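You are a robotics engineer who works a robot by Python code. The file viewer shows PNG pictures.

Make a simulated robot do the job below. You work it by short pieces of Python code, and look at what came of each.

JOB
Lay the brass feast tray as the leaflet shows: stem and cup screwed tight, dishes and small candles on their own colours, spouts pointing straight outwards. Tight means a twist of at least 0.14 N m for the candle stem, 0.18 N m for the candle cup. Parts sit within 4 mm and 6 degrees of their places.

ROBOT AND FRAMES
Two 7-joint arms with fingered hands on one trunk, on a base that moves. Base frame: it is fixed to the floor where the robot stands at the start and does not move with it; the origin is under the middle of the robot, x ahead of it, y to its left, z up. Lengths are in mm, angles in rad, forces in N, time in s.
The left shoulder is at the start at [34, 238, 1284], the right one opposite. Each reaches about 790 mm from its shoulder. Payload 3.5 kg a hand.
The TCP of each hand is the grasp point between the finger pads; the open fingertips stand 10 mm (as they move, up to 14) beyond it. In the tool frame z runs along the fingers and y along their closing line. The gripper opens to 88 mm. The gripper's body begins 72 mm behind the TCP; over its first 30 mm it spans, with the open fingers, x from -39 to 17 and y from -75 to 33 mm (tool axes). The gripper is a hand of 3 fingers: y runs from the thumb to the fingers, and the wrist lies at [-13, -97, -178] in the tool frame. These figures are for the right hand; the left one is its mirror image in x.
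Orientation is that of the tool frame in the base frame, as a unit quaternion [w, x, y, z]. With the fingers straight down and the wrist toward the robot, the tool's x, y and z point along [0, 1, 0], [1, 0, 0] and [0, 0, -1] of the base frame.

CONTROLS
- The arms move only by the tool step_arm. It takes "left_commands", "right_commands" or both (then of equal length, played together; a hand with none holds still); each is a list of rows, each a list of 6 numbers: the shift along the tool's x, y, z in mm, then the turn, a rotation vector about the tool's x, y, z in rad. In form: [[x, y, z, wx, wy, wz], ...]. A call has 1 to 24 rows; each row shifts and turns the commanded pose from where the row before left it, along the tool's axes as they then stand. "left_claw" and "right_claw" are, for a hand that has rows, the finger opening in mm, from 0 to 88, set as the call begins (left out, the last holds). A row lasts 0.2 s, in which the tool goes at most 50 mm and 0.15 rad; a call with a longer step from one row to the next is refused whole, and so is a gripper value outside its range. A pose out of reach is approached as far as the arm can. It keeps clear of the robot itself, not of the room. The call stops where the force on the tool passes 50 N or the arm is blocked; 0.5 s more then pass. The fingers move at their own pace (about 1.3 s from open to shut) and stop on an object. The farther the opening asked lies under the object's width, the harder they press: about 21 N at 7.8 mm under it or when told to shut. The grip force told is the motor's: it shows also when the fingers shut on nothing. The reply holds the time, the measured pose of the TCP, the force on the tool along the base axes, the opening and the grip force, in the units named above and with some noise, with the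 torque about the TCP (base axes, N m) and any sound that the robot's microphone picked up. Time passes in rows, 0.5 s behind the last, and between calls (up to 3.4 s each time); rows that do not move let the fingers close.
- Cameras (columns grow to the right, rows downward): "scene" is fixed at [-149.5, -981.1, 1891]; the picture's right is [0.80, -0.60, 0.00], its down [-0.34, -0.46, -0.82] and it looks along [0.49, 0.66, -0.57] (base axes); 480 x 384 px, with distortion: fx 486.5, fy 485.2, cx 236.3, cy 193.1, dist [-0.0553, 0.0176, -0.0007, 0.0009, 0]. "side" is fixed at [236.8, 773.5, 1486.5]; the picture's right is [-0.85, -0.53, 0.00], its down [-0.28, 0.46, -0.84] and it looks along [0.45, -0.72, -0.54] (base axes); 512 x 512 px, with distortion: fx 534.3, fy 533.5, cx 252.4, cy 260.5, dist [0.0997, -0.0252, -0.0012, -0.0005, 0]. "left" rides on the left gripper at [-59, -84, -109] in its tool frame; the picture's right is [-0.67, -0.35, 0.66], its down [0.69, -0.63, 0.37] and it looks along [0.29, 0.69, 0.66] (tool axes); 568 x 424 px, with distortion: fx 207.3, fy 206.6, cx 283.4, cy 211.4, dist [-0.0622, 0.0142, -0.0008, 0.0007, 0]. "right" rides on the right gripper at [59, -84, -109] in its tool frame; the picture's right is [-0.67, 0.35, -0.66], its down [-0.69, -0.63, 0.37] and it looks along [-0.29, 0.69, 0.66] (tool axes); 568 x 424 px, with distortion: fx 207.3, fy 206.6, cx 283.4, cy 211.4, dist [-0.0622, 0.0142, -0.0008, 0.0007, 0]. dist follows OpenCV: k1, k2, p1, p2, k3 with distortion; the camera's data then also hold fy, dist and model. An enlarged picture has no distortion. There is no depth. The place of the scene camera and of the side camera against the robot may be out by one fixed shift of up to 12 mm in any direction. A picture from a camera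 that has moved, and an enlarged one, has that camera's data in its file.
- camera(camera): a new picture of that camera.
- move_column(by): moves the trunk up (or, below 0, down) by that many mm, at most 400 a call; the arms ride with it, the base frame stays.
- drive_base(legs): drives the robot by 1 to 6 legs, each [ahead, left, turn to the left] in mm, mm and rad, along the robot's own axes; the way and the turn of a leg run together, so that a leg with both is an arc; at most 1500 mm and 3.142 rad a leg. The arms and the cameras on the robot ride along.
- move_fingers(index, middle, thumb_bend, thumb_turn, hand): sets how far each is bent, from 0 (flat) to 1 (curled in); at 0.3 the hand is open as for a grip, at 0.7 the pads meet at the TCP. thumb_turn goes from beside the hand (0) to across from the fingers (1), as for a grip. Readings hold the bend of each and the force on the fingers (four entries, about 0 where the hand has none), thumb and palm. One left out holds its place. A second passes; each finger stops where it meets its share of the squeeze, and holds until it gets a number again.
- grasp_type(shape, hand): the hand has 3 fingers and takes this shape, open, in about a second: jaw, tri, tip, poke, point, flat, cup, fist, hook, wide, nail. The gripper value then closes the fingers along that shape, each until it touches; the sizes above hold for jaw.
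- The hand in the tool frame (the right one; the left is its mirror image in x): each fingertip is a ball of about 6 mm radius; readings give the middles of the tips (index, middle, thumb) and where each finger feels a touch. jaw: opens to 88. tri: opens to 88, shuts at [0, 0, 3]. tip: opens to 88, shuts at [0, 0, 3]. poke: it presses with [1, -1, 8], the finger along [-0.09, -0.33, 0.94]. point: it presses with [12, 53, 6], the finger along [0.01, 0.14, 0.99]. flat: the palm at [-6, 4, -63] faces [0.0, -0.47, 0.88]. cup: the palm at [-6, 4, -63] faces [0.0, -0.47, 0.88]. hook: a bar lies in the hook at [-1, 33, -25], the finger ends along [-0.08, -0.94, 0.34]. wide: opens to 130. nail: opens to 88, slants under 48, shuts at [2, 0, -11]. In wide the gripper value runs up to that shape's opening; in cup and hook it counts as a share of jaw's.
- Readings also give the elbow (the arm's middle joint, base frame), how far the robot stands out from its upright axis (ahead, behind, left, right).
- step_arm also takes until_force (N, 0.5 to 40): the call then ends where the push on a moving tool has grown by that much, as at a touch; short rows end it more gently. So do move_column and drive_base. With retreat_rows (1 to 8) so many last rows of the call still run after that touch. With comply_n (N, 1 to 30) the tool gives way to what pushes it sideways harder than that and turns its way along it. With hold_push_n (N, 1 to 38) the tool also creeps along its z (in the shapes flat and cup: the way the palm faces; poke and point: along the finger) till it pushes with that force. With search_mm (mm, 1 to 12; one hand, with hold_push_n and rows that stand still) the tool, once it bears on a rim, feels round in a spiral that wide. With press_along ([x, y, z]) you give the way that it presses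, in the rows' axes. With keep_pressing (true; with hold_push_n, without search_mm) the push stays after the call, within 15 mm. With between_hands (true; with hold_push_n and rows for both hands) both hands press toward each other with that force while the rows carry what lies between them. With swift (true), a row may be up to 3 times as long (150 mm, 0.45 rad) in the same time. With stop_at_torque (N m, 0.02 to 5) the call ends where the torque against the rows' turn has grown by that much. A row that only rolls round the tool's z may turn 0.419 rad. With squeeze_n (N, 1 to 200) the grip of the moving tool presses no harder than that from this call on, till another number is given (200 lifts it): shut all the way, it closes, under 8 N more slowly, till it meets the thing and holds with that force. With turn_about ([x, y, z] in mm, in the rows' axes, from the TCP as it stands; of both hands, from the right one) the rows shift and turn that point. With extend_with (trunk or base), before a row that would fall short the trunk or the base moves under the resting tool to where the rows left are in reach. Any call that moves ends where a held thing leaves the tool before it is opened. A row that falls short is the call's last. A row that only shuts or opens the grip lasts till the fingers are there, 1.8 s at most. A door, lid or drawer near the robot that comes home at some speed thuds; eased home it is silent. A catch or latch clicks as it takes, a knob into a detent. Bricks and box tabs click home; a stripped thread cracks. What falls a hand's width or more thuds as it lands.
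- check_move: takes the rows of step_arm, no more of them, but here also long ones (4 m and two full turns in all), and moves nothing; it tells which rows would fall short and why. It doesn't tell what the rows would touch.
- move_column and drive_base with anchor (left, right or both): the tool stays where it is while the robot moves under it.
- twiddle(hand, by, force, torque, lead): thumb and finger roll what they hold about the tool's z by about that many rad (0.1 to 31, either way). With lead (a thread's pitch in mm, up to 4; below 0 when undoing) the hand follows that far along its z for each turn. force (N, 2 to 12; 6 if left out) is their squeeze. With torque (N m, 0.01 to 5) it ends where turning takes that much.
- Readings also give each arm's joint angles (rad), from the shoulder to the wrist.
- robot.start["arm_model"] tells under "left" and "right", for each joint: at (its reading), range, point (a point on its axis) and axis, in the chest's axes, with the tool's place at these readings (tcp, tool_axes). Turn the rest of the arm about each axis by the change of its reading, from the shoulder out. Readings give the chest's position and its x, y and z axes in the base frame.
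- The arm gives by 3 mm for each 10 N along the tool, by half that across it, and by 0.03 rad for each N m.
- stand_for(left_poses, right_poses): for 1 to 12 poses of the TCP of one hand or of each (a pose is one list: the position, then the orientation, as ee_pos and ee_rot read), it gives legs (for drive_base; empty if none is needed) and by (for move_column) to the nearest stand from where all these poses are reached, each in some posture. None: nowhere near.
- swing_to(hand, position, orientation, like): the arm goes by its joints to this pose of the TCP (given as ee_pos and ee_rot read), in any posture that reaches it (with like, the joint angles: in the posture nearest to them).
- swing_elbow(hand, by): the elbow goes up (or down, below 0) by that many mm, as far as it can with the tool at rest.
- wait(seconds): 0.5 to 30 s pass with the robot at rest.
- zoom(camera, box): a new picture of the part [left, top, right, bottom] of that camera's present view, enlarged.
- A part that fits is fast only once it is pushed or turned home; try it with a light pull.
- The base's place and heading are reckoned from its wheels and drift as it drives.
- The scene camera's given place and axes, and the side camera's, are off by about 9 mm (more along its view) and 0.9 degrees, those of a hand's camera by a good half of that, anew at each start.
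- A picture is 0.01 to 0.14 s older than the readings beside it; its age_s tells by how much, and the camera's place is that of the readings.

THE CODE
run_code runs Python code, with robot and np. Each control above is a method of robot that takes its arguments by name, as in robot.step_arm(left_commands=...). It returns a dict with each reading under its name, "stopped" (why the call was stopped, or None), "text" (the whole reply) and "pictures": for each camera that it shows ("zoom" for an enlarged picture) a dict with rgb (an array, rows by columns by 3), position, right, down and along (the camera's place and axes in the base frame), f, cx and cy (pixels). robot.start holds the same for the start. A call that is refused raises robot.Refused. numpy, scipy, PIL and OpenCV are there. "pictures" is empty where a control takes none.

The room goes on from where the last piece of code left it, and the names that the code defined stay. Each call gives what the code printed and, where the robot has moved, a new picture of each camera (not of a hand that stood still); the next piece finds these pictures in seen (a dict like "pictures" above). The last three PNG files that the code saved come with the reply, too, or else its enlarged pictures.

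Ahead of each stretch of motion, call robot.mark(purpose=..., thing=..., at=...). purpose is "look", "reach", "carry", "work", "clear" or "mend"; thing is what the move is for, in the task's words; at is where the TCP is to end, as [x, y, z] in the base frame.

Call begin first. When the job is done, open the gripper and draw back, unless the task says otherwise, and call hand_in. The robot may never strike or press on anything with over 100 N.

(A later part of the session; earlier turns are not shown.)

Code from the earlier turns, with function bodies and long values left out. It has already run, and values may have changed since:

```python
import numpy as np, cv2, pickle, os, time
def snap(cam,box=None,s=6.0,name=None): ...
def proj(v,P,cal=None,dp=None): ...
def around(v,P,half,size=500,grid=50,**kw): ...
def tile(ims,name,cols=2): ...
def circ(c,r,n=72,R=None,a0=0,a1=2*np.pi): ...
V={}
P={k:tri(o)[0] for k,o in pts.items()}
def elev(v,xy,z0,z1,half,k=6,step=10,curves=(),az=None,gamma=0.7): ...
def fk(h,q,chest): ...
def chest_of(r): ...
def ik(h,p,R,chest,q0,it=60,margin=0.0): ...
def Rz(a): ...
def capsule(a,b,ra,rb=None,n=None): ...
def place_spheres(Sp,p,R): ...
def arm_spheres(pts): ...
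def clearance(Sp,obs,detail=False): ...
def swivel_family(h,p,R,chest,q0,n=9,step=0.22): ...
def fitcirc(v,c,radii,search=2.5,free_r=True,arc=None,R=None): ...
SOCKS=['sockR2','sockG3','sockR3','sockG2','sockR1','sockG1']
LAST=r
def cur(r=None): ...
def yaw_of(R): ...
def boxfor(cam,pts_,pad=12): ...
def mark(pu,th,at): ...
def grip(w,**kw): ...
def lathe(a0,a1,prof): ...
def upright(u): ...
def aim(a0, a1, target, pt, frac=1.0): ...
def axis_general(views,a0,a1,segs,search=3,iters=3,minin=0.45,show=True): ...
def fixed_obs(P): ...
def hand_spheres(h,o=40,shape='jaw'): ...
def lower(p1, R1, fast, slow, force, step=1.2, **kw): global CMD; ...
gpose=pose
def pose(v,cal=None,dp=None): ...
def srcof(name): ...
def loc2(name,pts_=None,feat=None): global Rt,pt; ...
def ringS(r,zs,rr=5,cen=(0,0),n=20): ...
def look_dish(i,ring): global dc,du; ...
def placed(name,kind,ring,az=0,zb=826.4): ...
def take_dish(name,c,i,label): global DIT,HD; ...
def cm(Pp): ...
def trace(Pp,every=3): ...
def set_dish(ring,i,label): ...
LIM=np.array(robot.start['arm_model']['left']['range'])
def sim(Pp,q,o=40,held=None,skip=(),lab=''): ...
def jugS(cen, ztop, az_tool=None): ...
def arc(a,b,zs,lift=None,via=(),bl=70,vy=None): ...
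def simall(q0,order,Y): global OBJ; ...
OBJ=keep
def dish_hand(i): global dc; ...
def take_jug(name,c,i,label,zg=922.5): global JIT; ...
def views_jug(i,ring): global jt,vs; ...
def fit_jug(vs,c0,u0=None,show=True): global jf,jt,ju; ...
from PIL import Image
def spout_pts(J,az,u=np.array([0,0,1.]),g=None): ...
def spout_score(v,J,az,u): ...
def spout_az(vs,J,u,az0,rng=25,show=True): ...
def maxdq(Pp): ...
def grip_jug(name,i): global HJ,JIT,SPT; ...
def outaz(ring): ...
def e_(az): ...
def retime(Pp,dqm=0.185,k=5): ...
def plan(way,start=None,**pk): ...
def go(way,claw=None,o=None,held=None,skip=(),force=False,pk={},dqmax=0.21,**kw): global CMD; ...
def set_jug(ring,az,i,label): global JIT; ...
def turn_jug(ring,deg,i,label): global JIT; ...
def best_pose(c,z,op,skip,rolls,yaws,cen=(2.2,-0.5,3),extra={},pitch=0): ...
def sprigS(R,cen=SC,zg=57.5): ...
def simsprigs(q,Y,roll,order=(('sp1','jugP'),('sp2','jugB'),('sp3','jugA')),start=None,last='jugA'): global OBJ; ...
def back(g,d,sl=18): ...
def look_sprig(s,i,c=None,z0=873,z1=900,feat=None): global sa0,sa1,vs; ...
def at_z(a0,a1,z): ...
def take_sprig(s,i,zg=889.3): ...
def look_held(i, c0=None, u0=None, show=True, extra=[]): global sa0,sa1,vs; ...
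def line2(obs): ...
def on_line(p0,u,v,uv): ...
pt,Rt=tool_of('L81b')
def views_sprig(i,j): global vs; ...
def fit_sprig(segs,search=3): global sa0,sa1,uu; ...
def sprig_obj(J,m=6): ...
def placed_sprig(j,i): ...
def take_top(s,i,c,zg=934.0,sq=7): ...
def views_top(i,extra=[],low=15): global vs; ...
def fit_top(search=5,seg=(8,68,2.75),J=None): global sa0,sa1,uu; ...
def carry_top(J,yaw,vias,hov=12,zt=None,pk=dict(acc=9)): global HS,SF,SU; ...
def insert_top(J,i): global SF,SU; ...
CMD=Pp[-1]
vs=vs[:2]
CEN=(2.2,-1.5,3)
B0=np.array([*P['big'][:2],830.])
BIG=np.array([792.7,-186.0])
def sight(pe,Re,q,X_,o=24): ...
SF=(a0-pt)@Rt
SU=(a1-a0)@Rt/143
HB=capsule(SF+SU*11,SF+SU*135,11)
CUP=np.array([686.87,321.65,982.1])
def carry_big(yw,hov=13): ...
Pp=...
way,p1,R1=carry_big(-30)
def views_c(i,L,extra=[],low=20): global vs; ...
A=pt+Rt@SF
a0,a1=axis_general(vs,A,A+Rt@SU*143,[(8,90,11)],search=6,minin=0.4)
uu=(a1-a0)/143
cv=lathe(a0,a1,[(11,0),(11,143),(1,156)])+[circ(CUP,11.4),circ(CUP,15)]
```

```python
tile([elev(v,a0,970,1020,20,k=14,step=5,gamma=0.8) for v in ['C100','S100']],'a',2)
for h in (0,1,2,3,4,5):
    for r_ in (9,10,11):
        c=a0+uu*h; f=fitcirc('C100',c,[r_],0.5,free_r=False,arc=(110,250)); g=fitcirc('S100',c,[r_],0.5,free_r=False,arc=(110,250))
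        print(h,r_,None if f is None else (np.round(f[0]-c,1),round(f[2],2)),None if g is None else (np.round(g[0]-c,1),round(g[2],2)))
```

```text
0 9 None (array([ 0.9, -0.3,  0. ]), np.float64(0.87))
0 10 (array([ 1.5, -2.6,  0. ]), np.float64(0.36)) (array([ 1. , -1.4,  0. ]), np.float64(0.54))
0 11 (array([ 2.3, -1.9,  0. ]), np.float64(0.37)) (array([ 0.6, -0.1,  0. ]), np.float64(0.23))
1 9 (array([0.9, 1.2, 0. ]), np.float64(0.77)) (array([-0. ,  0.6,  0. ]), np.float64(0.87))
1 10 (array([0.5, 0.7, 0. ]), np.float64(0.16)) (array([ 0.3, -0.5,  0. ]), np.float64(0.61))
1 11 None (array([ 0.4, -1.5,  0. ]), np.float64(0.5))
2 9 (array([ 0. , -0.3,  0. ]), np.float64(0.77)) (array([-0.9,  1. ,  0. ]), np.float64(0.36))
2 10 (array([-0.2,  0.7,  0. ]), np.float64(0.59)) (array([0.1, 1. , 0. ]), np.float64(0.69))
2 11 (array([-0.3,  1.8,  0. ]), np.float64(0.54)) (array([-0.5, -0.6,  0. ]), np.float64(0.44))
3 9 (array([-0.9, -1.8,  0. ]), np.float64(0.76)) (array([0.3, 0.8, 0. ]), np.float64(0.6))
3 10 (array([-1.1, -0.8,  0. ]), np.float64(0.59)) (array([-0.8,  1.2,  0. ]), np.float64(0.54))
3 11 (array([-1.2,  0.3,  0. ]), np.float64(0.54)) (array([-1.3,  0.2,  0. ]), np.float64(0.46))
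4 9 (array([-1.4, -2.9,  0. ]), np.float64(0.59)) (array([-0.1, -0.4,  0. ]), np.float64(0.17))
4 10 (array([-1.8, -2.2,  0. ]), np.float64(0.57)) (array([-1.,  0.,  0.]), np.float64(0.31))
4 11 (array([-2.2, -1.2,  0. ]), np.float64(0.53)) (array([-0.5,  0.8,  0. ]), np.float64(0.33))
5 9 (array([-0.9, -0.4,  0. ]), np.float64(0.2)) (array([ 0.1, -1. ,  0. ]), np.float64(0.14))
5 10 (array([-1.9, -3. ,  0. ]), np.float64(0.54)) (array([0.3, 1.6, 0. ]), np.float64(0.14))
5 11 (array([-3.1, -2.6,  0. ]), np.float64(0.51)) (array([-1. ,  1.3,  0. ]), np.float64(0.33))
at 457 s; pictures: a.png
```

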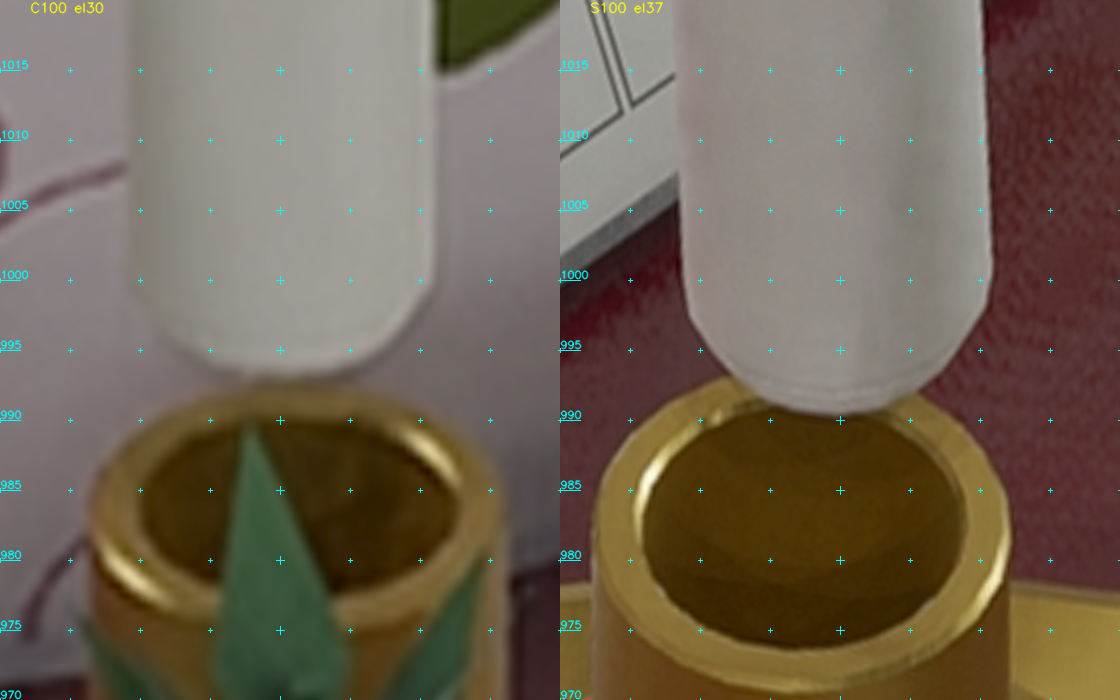

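```python
a0=a0+uu*1.6; a1=a0+uu*141.4; SF=(a0-pt)@Rt; SU=uu@Rt
p1,R1=aim(a0,a1,CUP+[0,0,4],pt); print(p1-CMD[0])
mark('carry','big candle',p1-[0,0,27]); r=go([(p1,R1,0)],pk=dict(acc=3,vmax=6,wmax=0.02),o=24)
views_c(101,156,[CUP+[30,0,-30],CUP+[-30,0,-30],CUP+[0,30,-30],CUP+[0,-30,-30]])
A=pt+Rt@SF; a0,a1=axis_general(vs,A,A+Rt@SU*141.4,[(6,90,11)],search=4,minin=0.4); uu=(a1-a0)/141.4
print('foot',a0,'in tool',(a0-pt)@Rt,'lean',np.degrees(np.arccos(uu[2])),'off',a0-CUP)
cv=lathe(a0,a1,[(9,0),(11,141.4),(1,154)])+[circ(CUP,15)]
tile([around(v,a0+uu*10,40,size=560,grid=0,gamma=0.6,curves=cv) for v in vs],'a',3)
```

```text
[ -0.01  -2.87 -12.19]
rows 4 ik True {'hand': (70.9, 'sjugP', 'row4', 64), 'arm': (169.9, 'sjugB', 'row4', 5), 'held': (999,)} end elbow [ 375.99  461.11 1139.22] q [-0.58  0.9   1.05  2.05  1.76 -1.77  0.5 ]
   max dq 0.02
t 457.8 stop: None | p [ 686.4  315.8 1098.3] yaw -30.1 zaxis [  18.15   56.61 -998.23] | F [0.3, 0.5, -0.5] T [-0.03, -0.05, 0.02] | open 13.0 grip 8.9 [3.7, 5.3, 0.1, 0.1, 8.2, 0.1]
   tips [[-5.1, 10.3, 3.2], [10.0, 11.0, 4.3], [-0.6, -15.5, 2.2]] elbow [370.5, 461.8, 1142.3] q [-0.593, 0.892, 1.068, 2.061, 1.77, -1.77, 0.497] chest [107.4, 50.6, 1272.8]
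    left_touch: [[-2.2, 6.3, 3.0], [9.2, 7.5, 2.8], [0.3, -13.1, 3.3]]
   !! left joints allow a turn about the tool's z of: [1.571, -1.571]
   err [-4.06  0.36  1.21] [ 5.12  0.07 -1.79]
L101 n,med,max,dp: 10 0.18 0.3 [-0.43  0.45  0.67] [-0.17  0.29  0.19] ['sockR2', 'sockR3', 'sockG2', 'sockR1', 'sockG1']
   tool [ 686.83  315.59 1099.28] z [  18.55   56.49 -998.23] read-tool [-0.43  0.21 -0.98] cmd-tool [ 3.63 -0.16 -2.19]
   L101 (6, 90, 11) off [ 0.01 -0.04] dr -0.05 inl 0.98 
   C101 (6, 90, 11) off [0.35 0.19] dr 0.04 inl 0.85 
   S101 (6, 90, 11) off [0.03 0.02] dr 0.01 inl 0.92 
   axis [685.85 320.79 985.93] [ 686.91  320.76 1127.32] dir [  7.54  -0.2  999.97]
foot [685.85 320.79 985.93] in tool [ -2.6   -2.06 113.43] lean 0.4320355130594775 off [-1.02 -0.86  3.83]
at 458 s; pictures: scene, left, side, a.png
```

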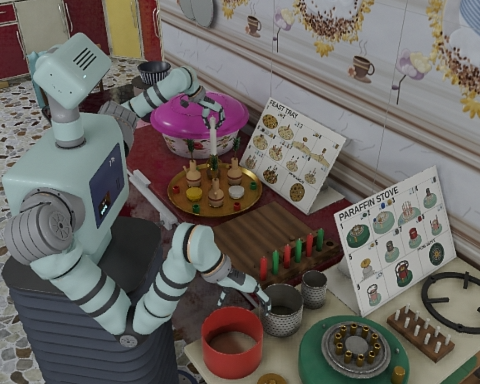

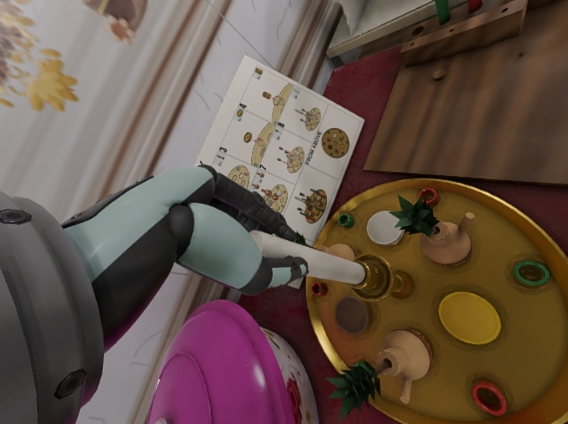

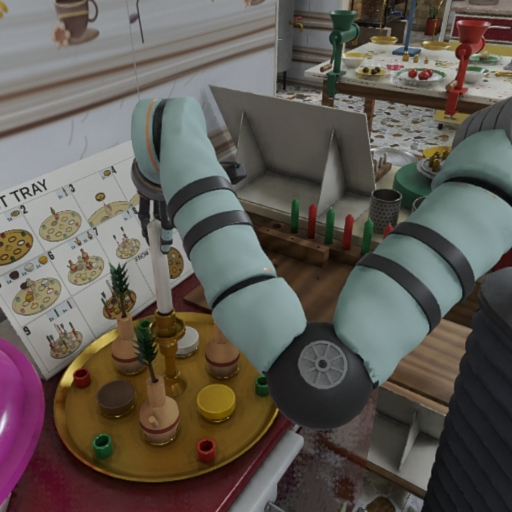

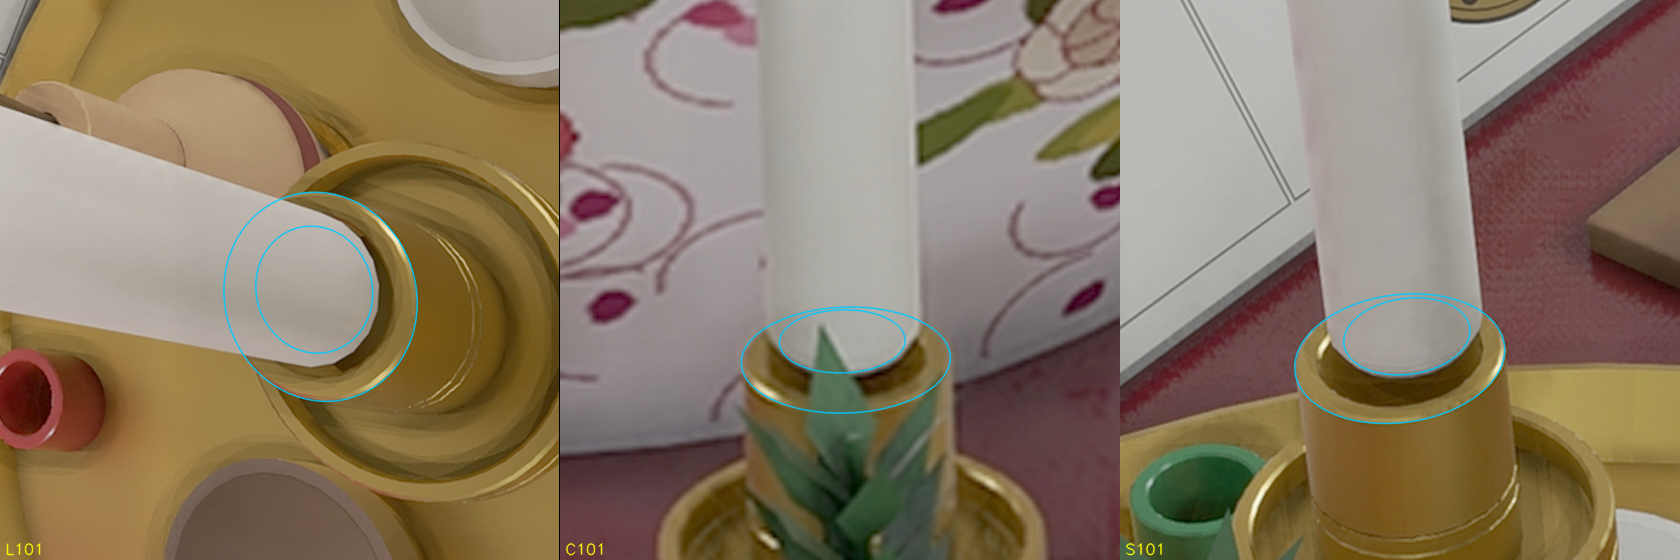

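```python
SF=(a0-pt)@Rt; SU=uu@Rt
d=np.r_[(CUP-at_z(a0,a1,a0[2]+10))[:2],-1.0]
mark('work','big candle',CMD[0]+d-[0,0,26]); r=lower(CMD[0]+d,CMD[1],19,10,3.0,step=1.25)
views_c(102,156,[CUP+[30,0,-30],CUP+[-30,0,-30],CUP+[0,30,-30],CUP+[0,-30,-30]])
A=pt+Rt@SF; a0,a1=axis_general(vs,A,A+Rt@SU*141.4,[(36,90,11)],search=4,minin=0.4); uu=(a1-a0)/141.4
print('foot',a0,'in tool',(a0-pt)@Rt,'lean',np.degrees(np.arccos(uu[2])),'off',a0-CUP)
cv=lathe(a0,a1,[(11,141.4),(1,154)])+[circ(CUP,15)]
tile([around(v,a0+uu*85,95,size=560,grid=0,gamma=0.6,curves=cv) for v in vs],'a',3)
```

```text
t 459.1 stop: stopped in row 4 (left hand): the force on the tool changed by as much as was asked; the commanded pose now lies on the row's line, as far along as the tool got | p [ 687.5  315.8 1094.9] yaw -30.1 zaxis [  18.15   56.61 -998.23] | F [1.2, -0.2, -0.5] T [0.0, -0.06, 0.01] | open 12.0 grip 10.7 [4.5, 7.4, 0.0, 0.0, 10.2, 0.0]
   tips [[-5.1, 8.0, 2.7], [10.0, 11.0, 4.3], [0.2, -16.2, 3.6]] elbow [370.4, 463.6, 1141.2] q [-0.592, 0.887, 1.063, 2.059, 1.763, -1.765, 0.489] chest [107.8, 51.0, 1272.8]
    left_touch: [[-2.3, 4.5, 3.0], [8.8, 8.0, 3.3], [0.5, -13.6, 2.6]]
   !! left joints allow a turn about the tool's z of: [1.571, -1.571]
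   !! stopped in row 4 (left hand): the force on the tool changed by as much as was asked; the commanded pose now lies on the row's line, as far along as the tool got
   err [-3.9  -0.5  27.81] [ 5.12  0.07 -1.79]
L102 n,med,max,dp: 10 0.14 0.3 [-0.01  0.48  0.4 ] [-1.12  1.07 -0.42] ['sockR2', 'sockR3', 'sockG2', 'sockR1', 'sockG1']
   tool [ 687.66  316.88 1095.66] z [  17.75   55.21 -998.32] read-tool [-0.16 -1.08 -0.76] cmd-tool [ 3.74 -0.58 -1.97]
   L102 (36, 90, 11) off [-0.03 -0.01] dr -0.01 inl 0.94 
   C102 (36, 90, 11) off [0.33 0.08] dr 0.09 inl 0.98 
   S102 (36, 90, 11) off [0.05 0.01] dr -0.03 inl 0.92 
   axis [686.72 322.09 982.3 ] [ 688.19  322.78 1123.69] dir [ 10.38   4.84 999.93]
foot [686.72 322.09 982.3 ] in tool [ -2.39  -2.03 113.45] lean 0.656180910134347 off [-0.15  0.44  0.2 ]
at 459 s; pictures: scene, left, side, a.png
```

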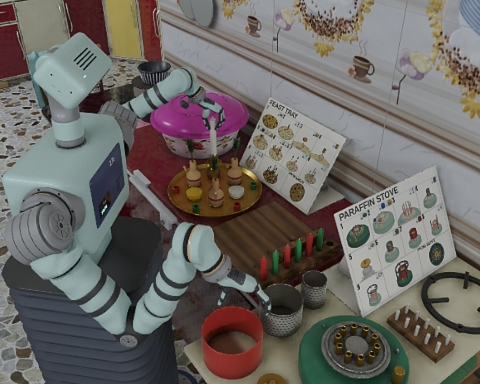

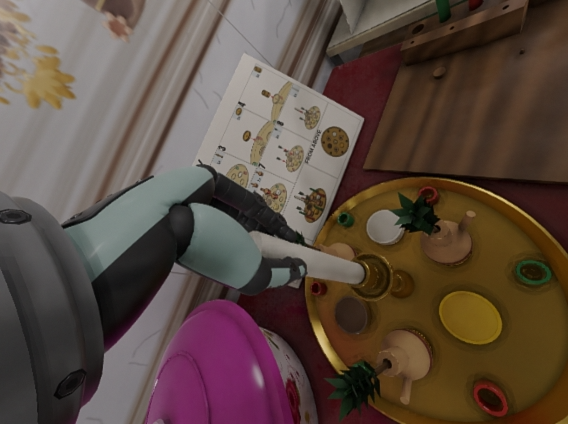

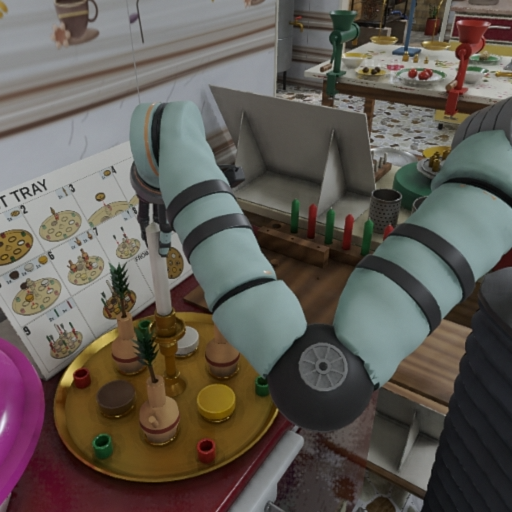

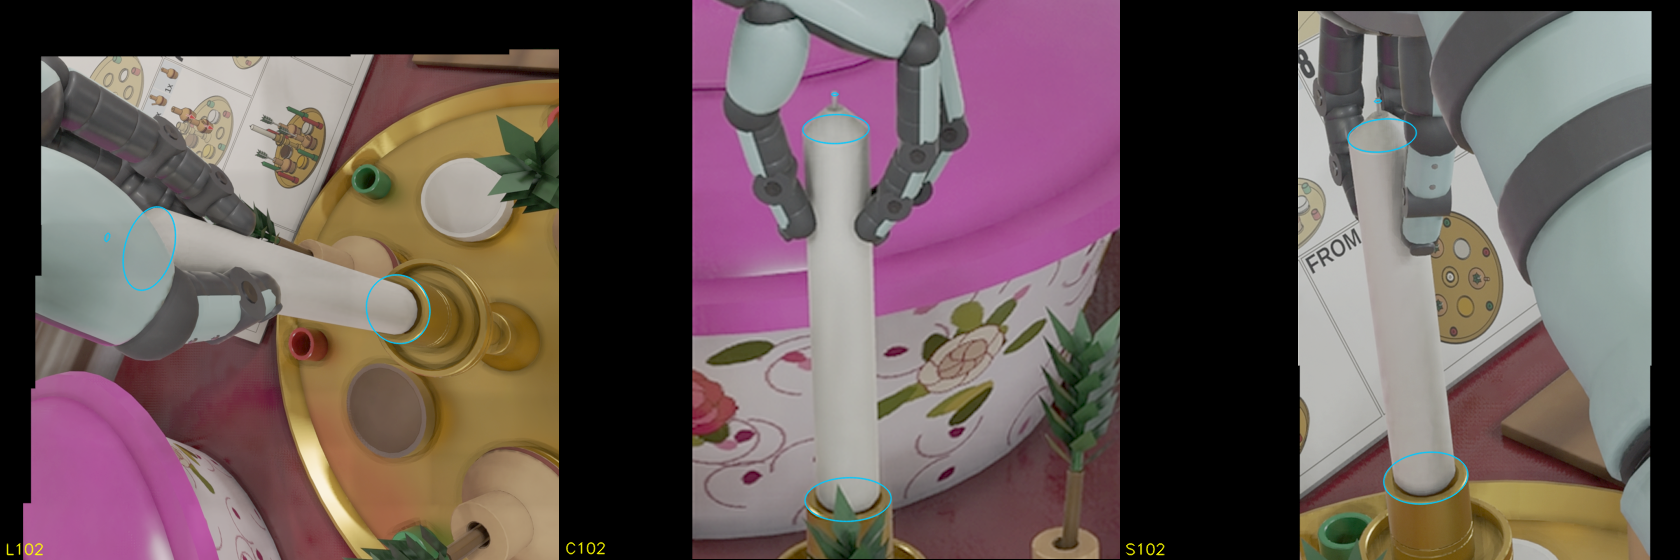

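```python
SF=(a0-pt)@Rt; SU=uu@Rt
d=np.array([0.0,-0.4,-0.5])
mark('work','big candle',CMD[0]+d-[0,0,23]); r=lower(CMD[0]+d,CMD[1],0,28,8.0,step=1.4)
def meas_c(i,Cc,L,r_,seg,extra=30,search=4,half=None,top_=13):
    global a0,a1,uu
    views_c(i,L+top_,[Cc+[extra,0,-25],Cc+[-extra,0,-25],Cc+[0,extra,-25],Cc+[0,-extra,-25]])
    A=pt+Rt@SF; a0,a1=axis_general(vs,A,A+Rt@SU*L,[(seg[0],seg[1],r_)],search=search,minin=0.4); uu=(a1-a0)/L
    print('foot',a0,'in tool',(a0-pt)@Rt,'lean %.2f'%np.degrees(np.arccos(uu[2])),'off',a0-Cc)
    cv=lathe(a0,a1,[(r_-2,0),(r_,L),(1,L+top_)])+[circ(Cc,r_+3.9)]
    tile([around(v,a0+uu*L*0.55,half or L*0.68,size=560,grid=0,gamma=0.6,curves=cv) for v in vs],'a',3)
meas_c(103,CUP,141.4,11,(36,90))
```

```text
t 463.7 stop: stopped in row 21 (left hand): the force on the tool changed by as much as was asked; the commanded pose now lies on the row's line, as far along as the tool got | p [ 686.6  315.5 1074.8] yaw -30.1 zaxis [  18.15   56.61 -998.23] | F [-1.4, -0.1, 1.6] T [0.02, 0.04, 0.01] | open 12.0 grip 12.3 [6.5, 7.2, 0.0, 0.1, 10.5, 0.0]
   tips [[-4.0, 7.5, 3.0], [10.0, 9.8, 3.3], [-0.6, -16.6, 1.7]] elbow [363.4, 455.1, 1123.1] q [-0.572, 0.836, 1.018, 2.056, 1.7, -1.731, 0.443] chest [106.2, 51.1, 1273.7]
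    left_touch: [[-3.1, 4.4, 3.4], [9.0, 6.0, 3.7], [-0.5, -12.9, 1.7]]
   !! left joints allow a turn about the tool's z of: [1.745, -1.571]
   !! stopped in row 21 (left hand): the force on the tool changed by as much as was asked; the commanded pose now lies on the row's line, as far along as the tool got
   err [-4.8  -0.4   9.61] [ 5.12  0.07 -1.79]
L103 n,med,max,dp: 10 0.18 0.4 [ 0.23  0.54 -0.25] [-0.21  0.84 -0.68] ['sockR2', 'sockR3', 'sockG2', 'sockR1', 'sockG1']
   tool [ 687.09  315.87 1074.2 ] z [  18.08   55.52 -998.29] read-tool [-0.49 -0.37  0.6 ] cmd-tool [ 4.31  0.03 -0.61]
   L103 (36, 90, 11) off [0.02 0.01] dr -0.05 inl 0.94 
   C103 (36, 90, 11) off [ 0.16 -0.03] dr 0.01 inl 0.92 
   S103 (36, 90, 11) off [ 0.07 -0.01] dr -0.02 inl 0.81 
   axis [686.51 321.9  960.84] [ 687.2   321.83 1102.23] dir [  4.9   -0.52 999.99]
foot [686.51 321.9  960.84] in tool [ -1.56  -2.14 113.49] lean 0.28 off [ -0.36   0.25 -21.26]
at 464 s; pictures: scene, left, side, a.png
```

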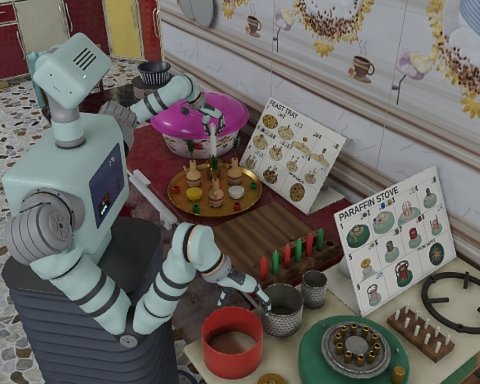

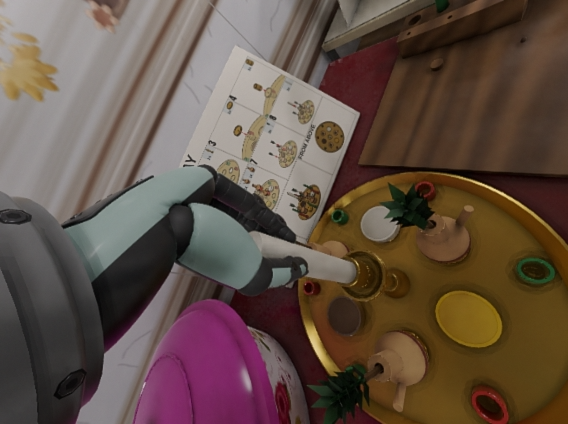

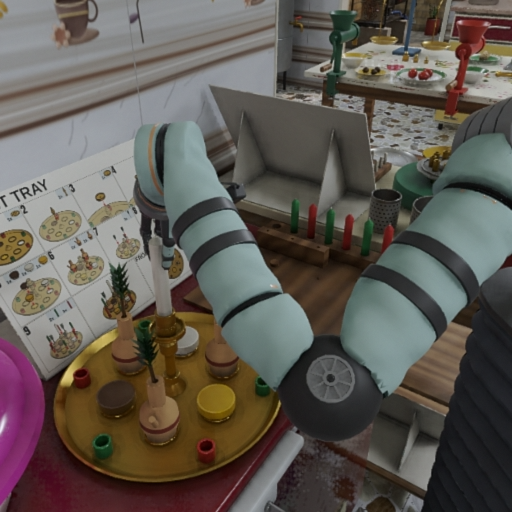

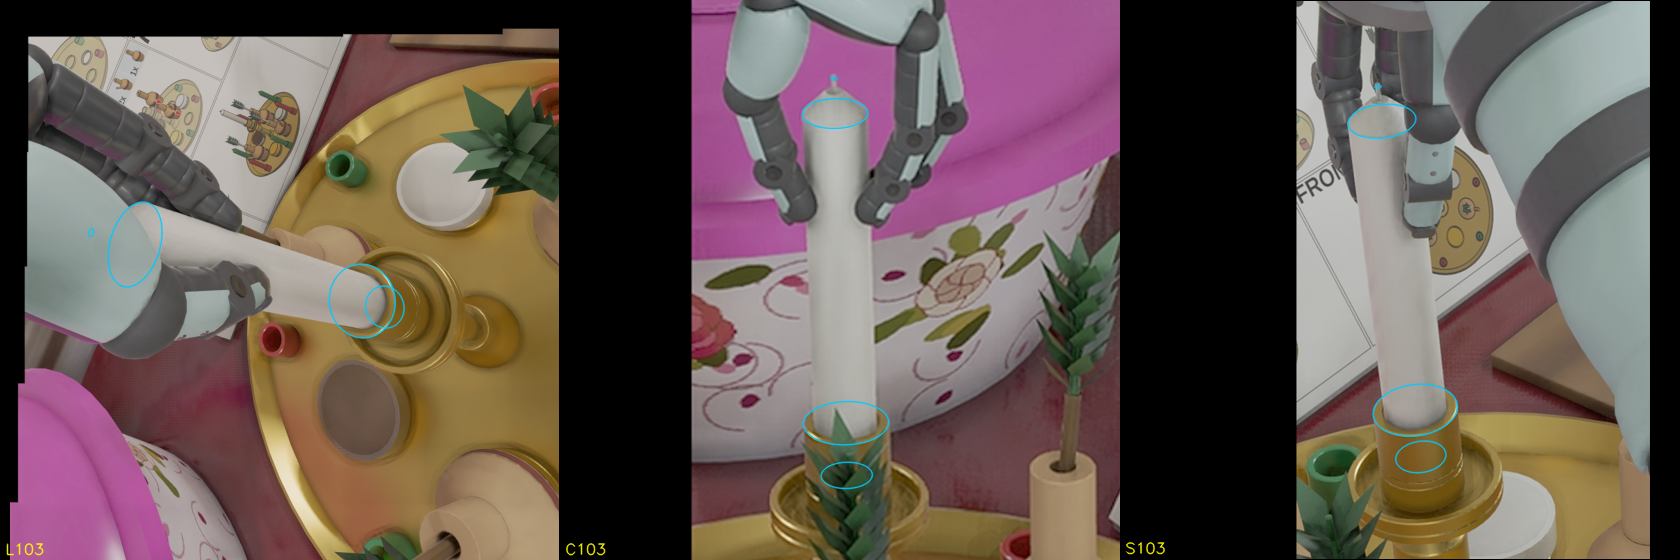

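```python
OBJ['bigP']=[(CUP[0],CUP[1],12,960,1104),(CUP[0],CUP[1],6,1104,1109),(CUP[0],CUP[1],2,1109,1117)]
print(srcof('swivel_family')); print(srcof('arm_spheres')); print(srcof('ik')); print(srcof('hand_spheres'))
for s in ['sockR2','sockG1','sockG3','sockR3','sockR1','sockG2']:
    print(s,P[s]); best_pose(P[s],912,42,(s,),(0,),np.arange(-75,76,15),cen=CEN)
```

```text
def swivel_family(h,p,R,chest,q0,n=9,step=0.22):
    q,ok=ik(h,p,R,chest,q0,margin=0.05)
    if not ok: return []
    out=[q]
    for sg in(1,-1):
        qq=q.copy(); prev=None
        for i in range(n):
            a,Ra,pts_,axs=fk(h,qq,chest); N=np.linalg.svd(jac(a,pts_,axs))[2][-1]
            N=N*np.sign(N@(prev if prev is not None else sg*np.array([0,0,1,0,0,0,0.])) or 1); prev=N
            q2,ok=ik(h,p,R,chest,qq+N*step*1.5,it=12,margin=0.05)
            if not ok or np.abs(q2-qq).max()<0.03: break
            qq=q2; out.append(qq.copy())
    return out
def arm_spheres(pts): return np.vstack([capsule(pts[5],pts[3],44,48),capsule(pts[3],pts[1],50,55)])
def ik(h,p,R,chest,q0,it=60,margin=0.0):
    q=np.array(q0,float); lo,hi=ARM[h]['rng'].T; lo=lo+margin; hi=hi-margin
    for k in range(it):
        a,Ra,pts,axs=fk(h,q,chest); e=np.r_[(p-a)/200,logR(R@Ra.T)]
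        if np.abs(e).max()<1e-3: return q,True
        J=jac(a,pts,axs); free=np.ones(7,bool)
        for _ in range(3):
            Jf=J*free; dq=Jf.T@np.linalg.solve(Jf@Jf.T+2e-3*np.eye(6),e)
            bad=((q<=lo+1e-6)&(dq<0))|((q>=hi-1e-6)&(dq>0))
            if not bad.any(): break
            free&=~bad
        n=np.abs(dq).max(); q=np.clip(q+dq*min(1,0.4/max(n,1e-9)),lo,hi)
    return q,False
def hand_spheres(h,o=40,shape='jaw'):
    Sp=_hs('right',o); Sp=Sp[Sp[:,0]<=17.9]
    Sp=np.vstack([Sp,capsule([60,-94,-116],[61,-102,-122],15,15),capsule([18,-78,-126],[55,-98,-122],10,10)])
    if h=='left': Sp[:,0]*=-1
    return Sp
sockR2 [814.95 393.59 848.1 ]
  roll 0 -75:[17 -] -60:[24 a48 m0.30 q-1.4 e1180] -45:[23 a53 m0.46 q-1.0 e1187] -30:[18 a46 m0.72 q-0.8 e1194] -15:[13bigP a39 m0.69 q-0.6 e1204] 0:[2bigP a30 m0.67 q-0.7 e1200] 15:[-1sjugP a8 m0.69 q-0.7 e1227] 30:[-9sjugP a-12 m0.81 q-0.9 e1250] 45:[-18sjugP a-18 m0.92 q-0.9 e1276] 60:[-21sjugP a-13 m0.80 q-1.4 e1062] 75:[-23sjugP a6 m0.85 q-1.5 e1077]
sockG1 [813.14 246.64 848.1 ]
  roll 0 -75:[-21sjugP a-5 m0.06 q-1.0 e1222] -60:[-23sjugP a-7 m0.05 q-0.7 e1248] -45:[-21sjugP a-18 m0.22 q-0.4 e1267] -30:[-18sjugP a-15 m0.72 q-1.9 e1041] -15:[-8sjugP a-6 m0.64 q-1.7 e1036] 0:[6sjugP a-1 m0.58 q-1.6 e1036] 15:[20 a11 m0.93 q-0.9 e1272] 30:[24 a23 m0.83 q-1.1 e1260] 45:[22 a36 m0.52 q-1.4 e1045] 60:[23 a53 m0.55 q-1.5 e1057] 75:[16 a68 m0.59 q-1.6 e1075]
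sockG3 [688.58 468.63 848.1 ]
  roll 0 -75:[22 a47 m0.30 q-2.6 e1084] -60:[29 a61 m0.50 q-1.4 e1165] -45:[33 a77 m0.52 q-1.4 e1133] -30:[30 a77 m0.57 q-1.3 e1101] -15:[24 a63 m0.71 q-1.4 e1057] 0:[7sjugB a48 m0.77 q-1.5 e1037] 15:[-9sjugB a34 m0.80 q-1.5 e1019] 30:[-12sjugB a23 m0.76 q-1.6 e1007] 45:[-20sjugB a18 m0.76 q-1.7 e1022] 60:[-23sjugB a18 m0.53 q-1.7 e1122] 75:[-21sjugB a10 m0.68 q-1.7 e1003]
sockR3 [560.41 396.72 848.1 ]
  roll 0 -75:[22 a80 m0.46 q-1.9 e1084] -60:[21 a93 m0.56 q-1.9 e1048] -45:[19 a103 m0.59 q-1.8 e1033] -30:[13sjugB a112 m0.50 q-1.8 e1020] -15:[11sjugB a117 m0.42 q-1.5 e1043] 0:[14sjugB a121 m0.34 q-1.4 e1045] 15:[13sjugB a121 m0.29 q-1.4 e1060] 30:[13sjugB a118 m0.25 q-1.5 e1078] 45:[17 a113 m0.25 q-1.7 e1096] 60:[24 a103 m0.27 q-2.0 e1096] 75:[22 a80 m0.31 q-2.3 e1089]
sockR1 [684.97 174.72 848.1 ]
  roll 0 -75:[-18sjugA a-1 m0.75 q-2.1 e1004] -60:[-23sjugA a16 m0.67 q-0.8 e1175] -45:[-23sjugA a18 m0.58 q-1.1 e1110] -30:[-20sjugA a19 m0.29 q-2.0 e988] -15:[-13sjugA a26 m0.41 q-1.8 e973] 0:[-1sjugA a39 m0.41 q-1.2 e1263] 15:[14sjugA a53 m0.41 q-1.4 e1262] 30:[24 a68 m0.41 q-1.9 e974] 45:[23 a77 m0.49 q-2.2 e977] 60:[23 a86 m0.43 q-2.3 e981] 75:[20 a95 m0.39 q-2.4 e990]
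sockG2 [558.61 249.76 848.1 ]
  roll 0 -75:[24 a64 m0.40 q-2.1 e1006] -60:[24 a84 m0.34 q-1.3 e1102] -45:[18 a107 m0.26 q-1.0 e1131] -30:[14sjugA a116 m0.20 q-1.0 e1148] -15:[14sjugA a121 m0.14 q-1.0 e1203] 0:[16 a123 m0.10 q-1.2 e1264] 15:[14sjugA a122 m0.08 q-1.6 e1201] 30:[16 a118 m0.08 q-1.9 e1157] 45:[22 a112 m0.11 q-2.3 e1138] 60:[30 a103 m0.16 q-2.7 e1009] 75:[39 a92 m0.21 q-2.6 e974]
at 464 s; pictures: none, as the robot has not moved
```

```python
print(LIM); ch=chest_of(LAST)
obs={**fixed_obs(P),**OBJ}
def fam_list(s,y,z=916.5,ch=ch,q0=[-0.2,0.7,0.1,2.0,1.0,-1.5,1.0]):
    p,R=gpose(P[s],z,y,CEN); fam=swivel_family('left',p,R,ch,np.array(q0),n=9,step=0.15); out=[]
    for q in fam:
        pt_=fk('left',q,ch)[2]; d=clearance(arm_spheres(pt_),obs,True); m=np.minimum(q-LIM[:,0],LIM[:,1]-q)
        out.append((q[2],'   elb %s d %.0f %s lim %.2f(%d) q %s'%(np.round(pt_[3]),d[0],d[1],m.min(),m.argmin()+1,np.round(q,1))))
    print(s,y); print('\n'.join(o[1] for o in sorted(out)[::2]))
for s,y in(('sockR2',-60),('sockR2',-45),('sockG1',45),('sockG1',60)): fam_list(s,y)
```

```text
[[-1.15  2.97]
 [-0.4   2.57]
 [-2.57  2.57]
 [ 0.03  2.51]
 [-2.86  2.86]
 [-2.86  2.86]
 [-3.    3.  ]]
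sockR2 -60
   elb [ 524.  386. 1195.] d 52 pot lim 0.05(5) q [ 0.   1.3 -0.3  0.5  2.8 -1.3 -1.2]
   elb [ 520.  386. 1184.] d 52 pot lim 0.29(5) q [-0.   1.3 -0.1  0.5  2.6 -1.4 -1.1]
   elb [ 517.  381. 1168.] d 52 pot lim 0.50(4) q [ 0.   1.2  0.2  0.5  2.3 -1.5 -1.1]
   elb [ 517.  372. 1154.] d 47 sjugB lim 0.50(4) q [ 0.1  1.1  0.5  0.5  2.  -1.6 -1. ]
   elb [ 521.  358. 1141.] d 41 sjugB lim 0.51(4) q [ 0.1  1.   0.8  0.5  1.7 -1.7 -1. ]
   elb [ 528.  341. 1135.] d 37 sjugB lim 0.52(4) q [ 0.2  1.   1.1  0.6  1.4 -1.9 -1. ]
   elb [ 539.  324. 1134.] d 27 bigP lim 0.52(4) q [ 0.3  1.   1.4  0.6  1.1 -1.9 -1. ]
   elb [ 550.  310. 1141.] d 18 bigP lim 0.52(4) q [ 0.5  1.   1.7  0.6  0.8 -2.  -1.1]
sockR2 -45
   elb [ 501.  418. 1222.] d 62 pot lim 0.05(5) q [-0.2  1.4 -0.3  0.8  2.8 -0.9 -1.1]
   elb [ 492.  421. 1203.] d 60 sjugB lim 0.31(5) q [-0.3  1.3 -0.1  0.8  2.6 -1.  -1. ]
   elb [ 484.  418. 1177.] d 53 sjugB lim 0.59(5) q [-0.2  1.2  0.2  0.8  2.3 -1.1 -0.8]
   elb [ 479.  407. 1147.] d 42 sjugB lim 0.81(4) q [-0.2  1.1  0.5  0.8  2.  -1.3 -0.7]
   elb [ 481.  385. 1120.] d 31 sjugB lim 0.82(4) q [-0.1  1.   0.7  0.9  1.7 -1.5 -0.7]
   elb [ 491.  356. 1099.] d 21 sjugB lim 0.83(4) q [ 0.1  0.9  1.   0.9  1.5 -1.7 -0.7]
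   elb [ 508.  322. 1091.] d 17 sjugB lim 0.83(4) q [ 0.2  0.8  1.3  0.9  1.2 -1.8 -0.7]
   elb [ 529.  291. 1096.] d 16 bigP lim 0.84(4) q [ 0.4  0.8  1.5  0.9  1.  -1.9 -0.8]
sockG1 45
   elb [ 561.  353. 1251.] d 35 bigP lim 0.61(7) q [ 0.5  1.5 -1.   1.5  1.3 -1.4  2.4]
   elb [ 548.  364. 1218.] d 26 bigP lim 0.67(7) q [ 0.2  1.4 -0.6  1.5  1.2 -1.5  2.3]
   elb [ 529.  369. 1173.] d 17 bigP lim 0.76(7) q [ 0.1  1.3 -0.3  1.5  1.1 -1.7  2.2]
   elb [ 507.  356. 1119.] d 21 bigP lim 0.89(7) q [ 0.1  1.  -0.   1.5  1.  -1.8  2.1]
   elb [ 487.  323. 1071.] d 8 sjugA lim 0.95(6) q [ 0.1  0.8  0.2  1.5  0.8 -1.9  1.9]
   elb [ 473.  278. 1037.] d -6 sjugA lim 0.94(6) q [ 0.2  0.6  0.5  1.5  0.5 -1.9  1.7]
   elb [ 465.  227. 1020.] d -7 sjugA lim 0.83(2) q [ 0.3  0.4  0.7  1.5  0.3 -1.9  1.5]
   elb [ 463.  176. 1017.] d 7 sjugA lim 0.69(2) q [ 0.4  0.3  0.9  1.5  0.  -1.8  1.2]
   elb [ 466.  127. 1026.] d 23 sjugA lim 0.59(2) q [ 0.5  0.2  1.1  1.5 -0.2 -1.6  1. ]
   elb [ 475.   82. 1048.] d 39 sjugA lim 0.52(2) q [ 0.7  0.1  1.3  1.5 -0.4 -1.4  0.8]
sockG1 60
   elb [ 567.  339. 1230.] d 39 bigP lim 0.40(7) q [ 0.5  1.4 -0.9  1.4  1.4 -1.6  2.6]
   elb [ 552.  347. 1194.] d 27 bigP lim 0.44(7) q [ 0.3  1.3 -0.6  1.4  1.3 -1.8  2.6]
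   elb [ 534.  344. 1147.] d 22 bigP lim 0.52(7) q [ 0.2  1.1 -0.2  1.4  1.2 -2.   2.5]
   elb [ 514.  324. 1100.] d 21 sjugA lim 0.66(7) q [ 0.2  0.9  0.   1.4  1.  -2.1  2.3]
   elb [ 498.  289. 1062.] d 1 sjugA lim 0.74(6) q [ 0.2  0.7  0.3  1.4  0.7 -2.1  2.2]
   elb [ 486.  247. 1038.] d -6 sjugA lim 0.78(6) q [ 0.3  0.6  0.5  1.4  0.5 -2.1  1.9]
   elb [ 480.  203. 1027.] d 5 sjugA lim 0.81(2) q [ 0.4  0.4  0.7  1.4  0.2 -2.   1.7]
   elb [ 478.  158. 1028.] d 21 sjugA lim 0.69(2) q [ 0.5  0.3  0.9  1.4 -0.1 -1.9  1.5]
   elb [ 480.  115. 1039.] d 39 sjugA lim 0.60(2) q [ 0.6  0.2  1.1  1.4 -0.3 -1.7  1.3]
   elb [ 487.   76. 1060.] d 56 sjugA lim 0.54(2) q [ 0.8  0.1  1.3  1.4 -0.6 -1.5  1.1]
at 464 s; pictures: none, as the robot has not moved
```

```python
print(LAST['text'][:2500]); print(fk('left',np.array(LAST['left_joint angles']),ch)[2])
for dz in (80,140):
    ch2=(ch[0]+[0,0,dz],ch[1]); print('=== trunk +',dz)
    for s,y in(('sockR2',-45),('sockG1',35),('sockG1',50)): fam_list(s,y,ch=ch2)
    for s,y in (('c6',-55),('c1',-55),('sockG2',-45)):
        p,R=gpose(P[s],921,y,CEN); q,ok=ik('left',p,R,ch2,np.array([0.8,0.65,-0.46,1.0,1.15,-1.15,0.35])); print(s,ok,q,np.round(fk('left',q,ch2)[2][3]))
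```

```text
time_s: 463.7
left_ee_pos: [686.6, 315.5, 1074.8]
left_ee_rot: [-0.02, 0.866, 0.499, 0.022]
left_ft_force: [-1.4, -0.1, 1.6]
left_wrist_torque: [0.02, 0.04, 0.01]
left_opening: 12.0
left_gripper_force: 12.3
left_shape: jaw
left_bend: [0.69, 0.66, 0.6, 1.0]
left_finger forces: [6.5, 7.2, 0.0, 0.1, 10.5, 0.0]
left_fingertips: [[-4.0, 7.5, 3.0], [10.0, 9.8, 3.3], [-0.6, -16.6, 1.7]]
left_touch: [[-3.1, 4.4, 3.4], [9.0, 6.0, 3.7], [-0.5, -12.9, 1.7]]
left_joint angles: [-0.572, 0.836, 1.018, 2.056, 1.7, -1.731, 0.443]
left_elbow: [363.4, 455.1, 1123.1]
right_ee_pos: [294.6, -396.2, 1077.9]
right_ee_rot: [-0.002, 0.921, 0.389, -0.002]
right_ft_force: [0.3, 0.2, 0.8]
right_wrist_torque: [0.01, 0.0, -0.02]
right_opening: 87.5
right_gripper_force: 0.1
right_shape: jaw
right_bend: [0.3, 0.3, 0.3, 0.97]
right_finger forces: [0.1, 0.0, 0.1, 0.0, 0.1, 0.0]
right_fingertips: [[5.5, 48.9, 2.1], [-9.4, 50.7, 2.2], [0.4, -50.5, 1.2]]
right_joint angles: [0.485, -0.005, 0.014, 2.255, 1.176, -2.81, 1.33]
right_elbow: [92.8, -251.7, 1015.0]
left joints allow a turn about the tool's z of: [1.745, -1.571]
trunk travel left (down, up): [-348.0, 107.0]
robot x, y, heading: [117.5, 34.0, -0.771]
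stands out: [491.0, 256.0, 626.0, 300.0]
chest position: [106.2, 51.1, 1273.7]
chest axes: [[0.7168, -0.6965, -0.0322], [0.6968, 0.7172, -0.0011], [0.0239, -0.0217, 0.9995]]
stopped in row 21 (left hand): the force on the tool changed by as much as was asked; the commanded pose now lies on the row's line, as far along as the tool got
[[ 253.37  149.32 1273.41]
 [ 292.1   204.42 1276.73]
 [ 304.98  280.14 1229.16]
 [ 363.03  457.04 1126.08]
 [ 451.33  443.39 1160.87]
 [ 603.73  368.52 1255.47]
 [ 633.27  354.26 1211.35]]
=== trunk + 80
sockR2 -45
   elb [ 524.  359. 1229.] d 59 bigP lim 0.05(5) q [ 0.1  1.2 -0.5  0.4  2.8 -1.1 -1.3]
   elb [ 522.  359. 1224.] d 59 bigP lim 0.26(5) q [ 0.1  1.1 -0.3  0.4  2.6 -1.1 -1.2]
   elb [ 519.  357. 1217.] d 57 bigP lim 0.34(4) q [ 0.1  1.1  0.1  0.4  2.3 -1.2 -1.2]
   elb [ 517.  353. 1209.] d 55 bigP lim 0.35(4) q [ 0.1  1.   0.4  0.4  2.  -1.2 -1.1]
   elb [ 518.  346. 1203.] d 51 bigP lim 0.35(4) q [ 0.1  1.   0.7  0.4  1.7 -1.3 -1.1]
   elb [ 520.  337. 1198.] d 46 bigP lim 0.35(4) q [ 0.2  0.9  1.   0.4  1.4 -1.4 -1.1]
   elb [ 525.  328. 1197.] d 42 bigP lim 0.36(4) q [ 0.3  0.9  1.3  0.4  1.1 -1.5 -1.1]
   elb [ 531.  319. 1198.] d 38 bigP lim 0.36(4) q [ 0.3  0.9  1.6  0.4  0.8 -1.5 -1.2]
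sockG1 35
   elb [ 562.  337. 1287.] d 40 bigP lim 0.73(7) q [ 0.4  1.4 -1.1  1.3  1.  -1.1  2.3]
   elb [ 544.  351. 1257.] d 33 bigP lim 0.84(7) q [ 0.2  1.3 -0.8  1.3  1.  -1.2  2.2]
   elb [ 520.  356. 1218.] d 26 bigP lim 0.97(7) q [ 0.1  1.1 -0.4  1.3  0.9 -1.3  2. ]
   elb [ 494.  346. 1174.] d 27 bigP lim 1.15(7) q [ 0.   0.9 -0.1  1.3  0.7 -1.4  1.9]
   elb [ 469.  318. 1133.] d 31 sjugA lim 1.13(2) q [ 0.1  0.7  0.2  1.3  0.5 -1.5  1.6]
   elb [ 452.  276. 1103.] d 23 sjugA lim 0.93(2) q [ 0.1  0.5  0.4  1.3  0.3 -1.5  1.4]
   elb [ 443.  227. 1087.] d 19 sjugA lim 0.76(2) q [ 0.2  0.4  0.7  1.3  0.1 -1.4  1.2]
   elb [ 443.  176. 1086.] d 24 sjugA lim 0.63(2) q [ 0.3  0.2  0.9  1.3 -0.1 -1.4  0.9]
   elb [ 451.  128. 1097.] d 32 sjugA lim 0.54(2) q [ 0.5  0.1  1.2  1.3 -0.2 -1.2  0.7]
   elb [ 466.   88. 1119.] d 42 sjugA lim 0.50(2) q [ 0.7  0.1  1.5  1.3 -0.4 -1.1  0.5]
sockG1 50
   elb [ 567.  322. 1274.] d 52 bigP lim 0.56(7) q [ 0.5  1.3 -1.1  1.3  1.2 -1.3  2.4]
   elb [ 548.  333. 1242.] d 42 bigP lim 0.64(7) q [ 0.3  1.2 -0.7  1.3  1.1 -1.4  2.4]
   elb [ 526.  334. 1203.] d 36 bigP lim 0.75(7) q [ 0.2  1.1 -0.4  1.2  0.9 -1.6  2.3]
   elb [ 501.  320. 1163.] d 40 bigP lim 0.91(7) q [ 0.1  0.9 -0.1  1.2  0.7 -1.7  2.1]
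   elb [ 480.  291. 1128.] d 32 sjugA lim 1.08(2) q [ 0.1  0.7  0.2  1.2  0.5 -1.7  1.9]
   elb [ 466.  251. 1105.] d 25 sjugA lim 0.91(2) q [ 0.2  0.5  0.5  1.2  0.3 -1.7  1.7]
   elb [ 458.  207. 1094.] d 26 sjugA lim 0.76(2) q [ 0.3  0.4  0.7  1.3  0.  -1.6  1.5]
   elb [ 457.  162. 1095.] d 35 sjugA lim 0.64(2) q [ 0.4  0.2  0.9  1.3 -0.2 -1.5  1.3]
   elb [ 463.  119. 1106.] d 47 sjugA lim 0.56(2) q [ 0.6  0.2  1.2  1.3 -0.4 -1.3  1.1]
   elb [ 475.   83. 1128.] d 58 sjugA lim 0.52(2) q [ 0.7  0.1  1.5  1.3 -0.6 -1.1  0.9]
c6 True [ 0.7   0.53 -0.53  0.95  0.97 -0.9   0.32] [ 535.  126. 1166.]
c1 True [ 0.36  0.47 -0.7   1.74  0.55 -1.36  1.07] [ 467.  189. 1099.]
sockG2 True [-0.91  1.09  0.03  2.05  0.66 -0.37  0.54] [ 352.  492. 1284.]
=== trunk + 140
sockR2 -45

sockG1 35
   elb [ 562.  309. 1304.] d 49 bigP lim 0.75(7) q [ 0.5  1.2 -1.2  1.1  0.9 -1.   2.3]
   elb [ 541.  323. 1277.] d 42 bigP lim 0.87(7) q [ 0.3  1.1 -0.8  1.1  0.8 -1.1  2.1]
   elb [ 517.  326. 1245.] d 38 bigP lim 1.03(7) q [ 0.2  1.  -0.5  1.1  0.7 -1.2  2. ]
   elb [ 492.  317. 1211.] d 39 bigP lim 1.06(4) q [ 0.1  0.8 -0.2  1.1  0.6 -1.2  1.8]
   elb [ 470.  292. 1181.] d 40 sjugA lim 1.06(4) q [ 0.1  0.7  0.1  1.1  0.4 -1.3  1.6]
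   elb [ 454.  257. 1159.] d 37 sjugA lim 0.89(2) q [ 0.2  0.5  0.4  1.1  0.2 -1.2  1.4]
   elb [ 447.  215. 1148.] d 37 sjugA lim 0.74(2) q [ 0.3  0.3  0.7  1.1 -0.  -1.2  1.1]
   elb [ 448.  172. 1148.] d 39 sjugA lim 0.63(2) q [ 0.4  0.2  1.   1.1 -0.2 -1.1  0.9]
   elb [ 457.  133. 1159.] d 44 sjugA lim 0.56(2) q [ 0.5  0.2  1.3  1.1 -0.4 -1.   0.7]
   elb [ 473.  100. 1179.] d 50 sjugA lim 0.54(2) q [ 0.7  0.1  1.6  1.1 -0.6 -0.9  0.5]
sockG1 50
   elb [ 565.  291. 1293.] d 65 bigP lim 0.60(7) q [ 0.5  1.1 -1.2  1.   1.1 -1.2  2.4]
   elb [ 546.  301. 1266.] d 57 bigP lim 0.70(7) q [ 0.4  1.1 -0.8  1.   1.  -1.3  2.3]
   elb [ 524.  302. 1236.] d 53 bigP lim 0.82(7) q [ 0.3  0.9 -0.5  1.   0.8 -1.4  2.2]
   elb [ 502.  290. 1206.] d 54 bigP lim 0.97(4) q [ 0.2  0.8 -0.1  1.   0.6 -1.4  2. ]
   elb [ 483.  267. 1181.] d 48 sjugA lim 0.97(4) q [ 0.2  0.6  0.2  1.   0.3 -1.4  1.9]
   elb [ 470.  234. 1164.] d 45 sjugA lim 0.88(2) q [ 0.3  0.5  0.5  1.   0.1 -1.4  1.7]
   elb [ 463.  198. 1157.] d 47 sjugA lim 0.75(2) q [ 0.3  0.3  0.7  1.  -0.1 -1.3  1.5]
   elb [ 464.  160. 1159.] d 52 sjugA lim 0.65(2) q [ 0.4  0.3  1.   1.  -0.4 -1.2  1.3]
   elb [ 471.  126. 1170.] d 59 sjugA lim 0.59(2) q [ 0.6  0.2  1.3  1.  -0.6 -1.1  1.1]
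   elb [ 484.   97. 1188.] d 65 sjugA lim 0.57(2) q [ 0.7  0.2  1.6  1.  -0.8 -0.9  1. ]
c6 True [ 0.77  0.41 -0.55  0.59  1.02 -0.64  0.03] [ 520.   87. 1225.]
c1 True [ 0.32  0.4  -0.72  1.54  0.41 -1.13  0.98] [ 446.  183. 1147.]
sockG2 True [-0.75  1.01 -0.14  1.86  0.57 -0.29  0.49] [ 355.  476. 1299.]
at 464 s; pictures: none, as the robot has not moved
```

```python
qn=np.array(LAST['left_joint angles']); pj=fk('left',qn,ch)[2]; axs=fk('left',qn,ch)[3]; print(np.round(axs,2))
vS=snap('side',[100,90,420,450],s=2.5,name='S104'); vC=snap('scene',[110,40,260,170],s=5,name='C104')
def outline(v,S_):
    C,R=pose(v); m=np.zeros(v.img.shape[:2],np.uint8)
    for s in S_:
        d=s[:3]-C; D=np.linalg.norm(d); d/=D; e=np.cross(d,[0,0,1]); e/=np.linalg.norm(e); f=np.cross(d,e); t=np.linspace(0,6.283,40)[:,None]
        rr=s[3]/np.sqrt(1-(s[3]/D)**2); u=np.array([proj(v,x) for x in s[:3]+rr*(e*np.cos(t)+f*np.sin(t))]); cv2.fillConvexPoly(m,u.astype(np.int32),1)
    return cv2.findContours(m,cv2.RETR_LIST,cv2.CHAIN_APPROX_NONE)[0]
ims=[]
for v in (vS,vC):
    im=v.img.copy(); cv2.drawContours(im,outline(v,np.vstack([capsule(pj[5],pj[3],44,48,n=40),capsule(pj[3],pj[1],50,55,n=40)])),-1,(255,0,0),1)
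    cv2.drawContours(im,outline(v,place_spheres(hand_spheres('left',22),*cur())),-1,(255,255,0),1)
    for x in pj: cv2.drawMarker(im,tuple(int(a) for a in proj(v,x)),(0,0,255),0,9,1)
    ims.append(im)
Image.fromarray(ims[0]).save('a.png'); Image.fromarray(ims[1]).save('b.png')
```

```text
[[-0.67 -0.68 -0.29]
 [ 0.7  -0.46 -0.54]
 [-0.14 -0.84  0.53]
 [ 0.23 -0.55 -0.81]
 [-0.78  0.38 -0.49]
 [-0.91 -0.39  0.14]
 [-0.54  0.26  0.8 ]]
at 464 s; pictures: a.png, b.png
```

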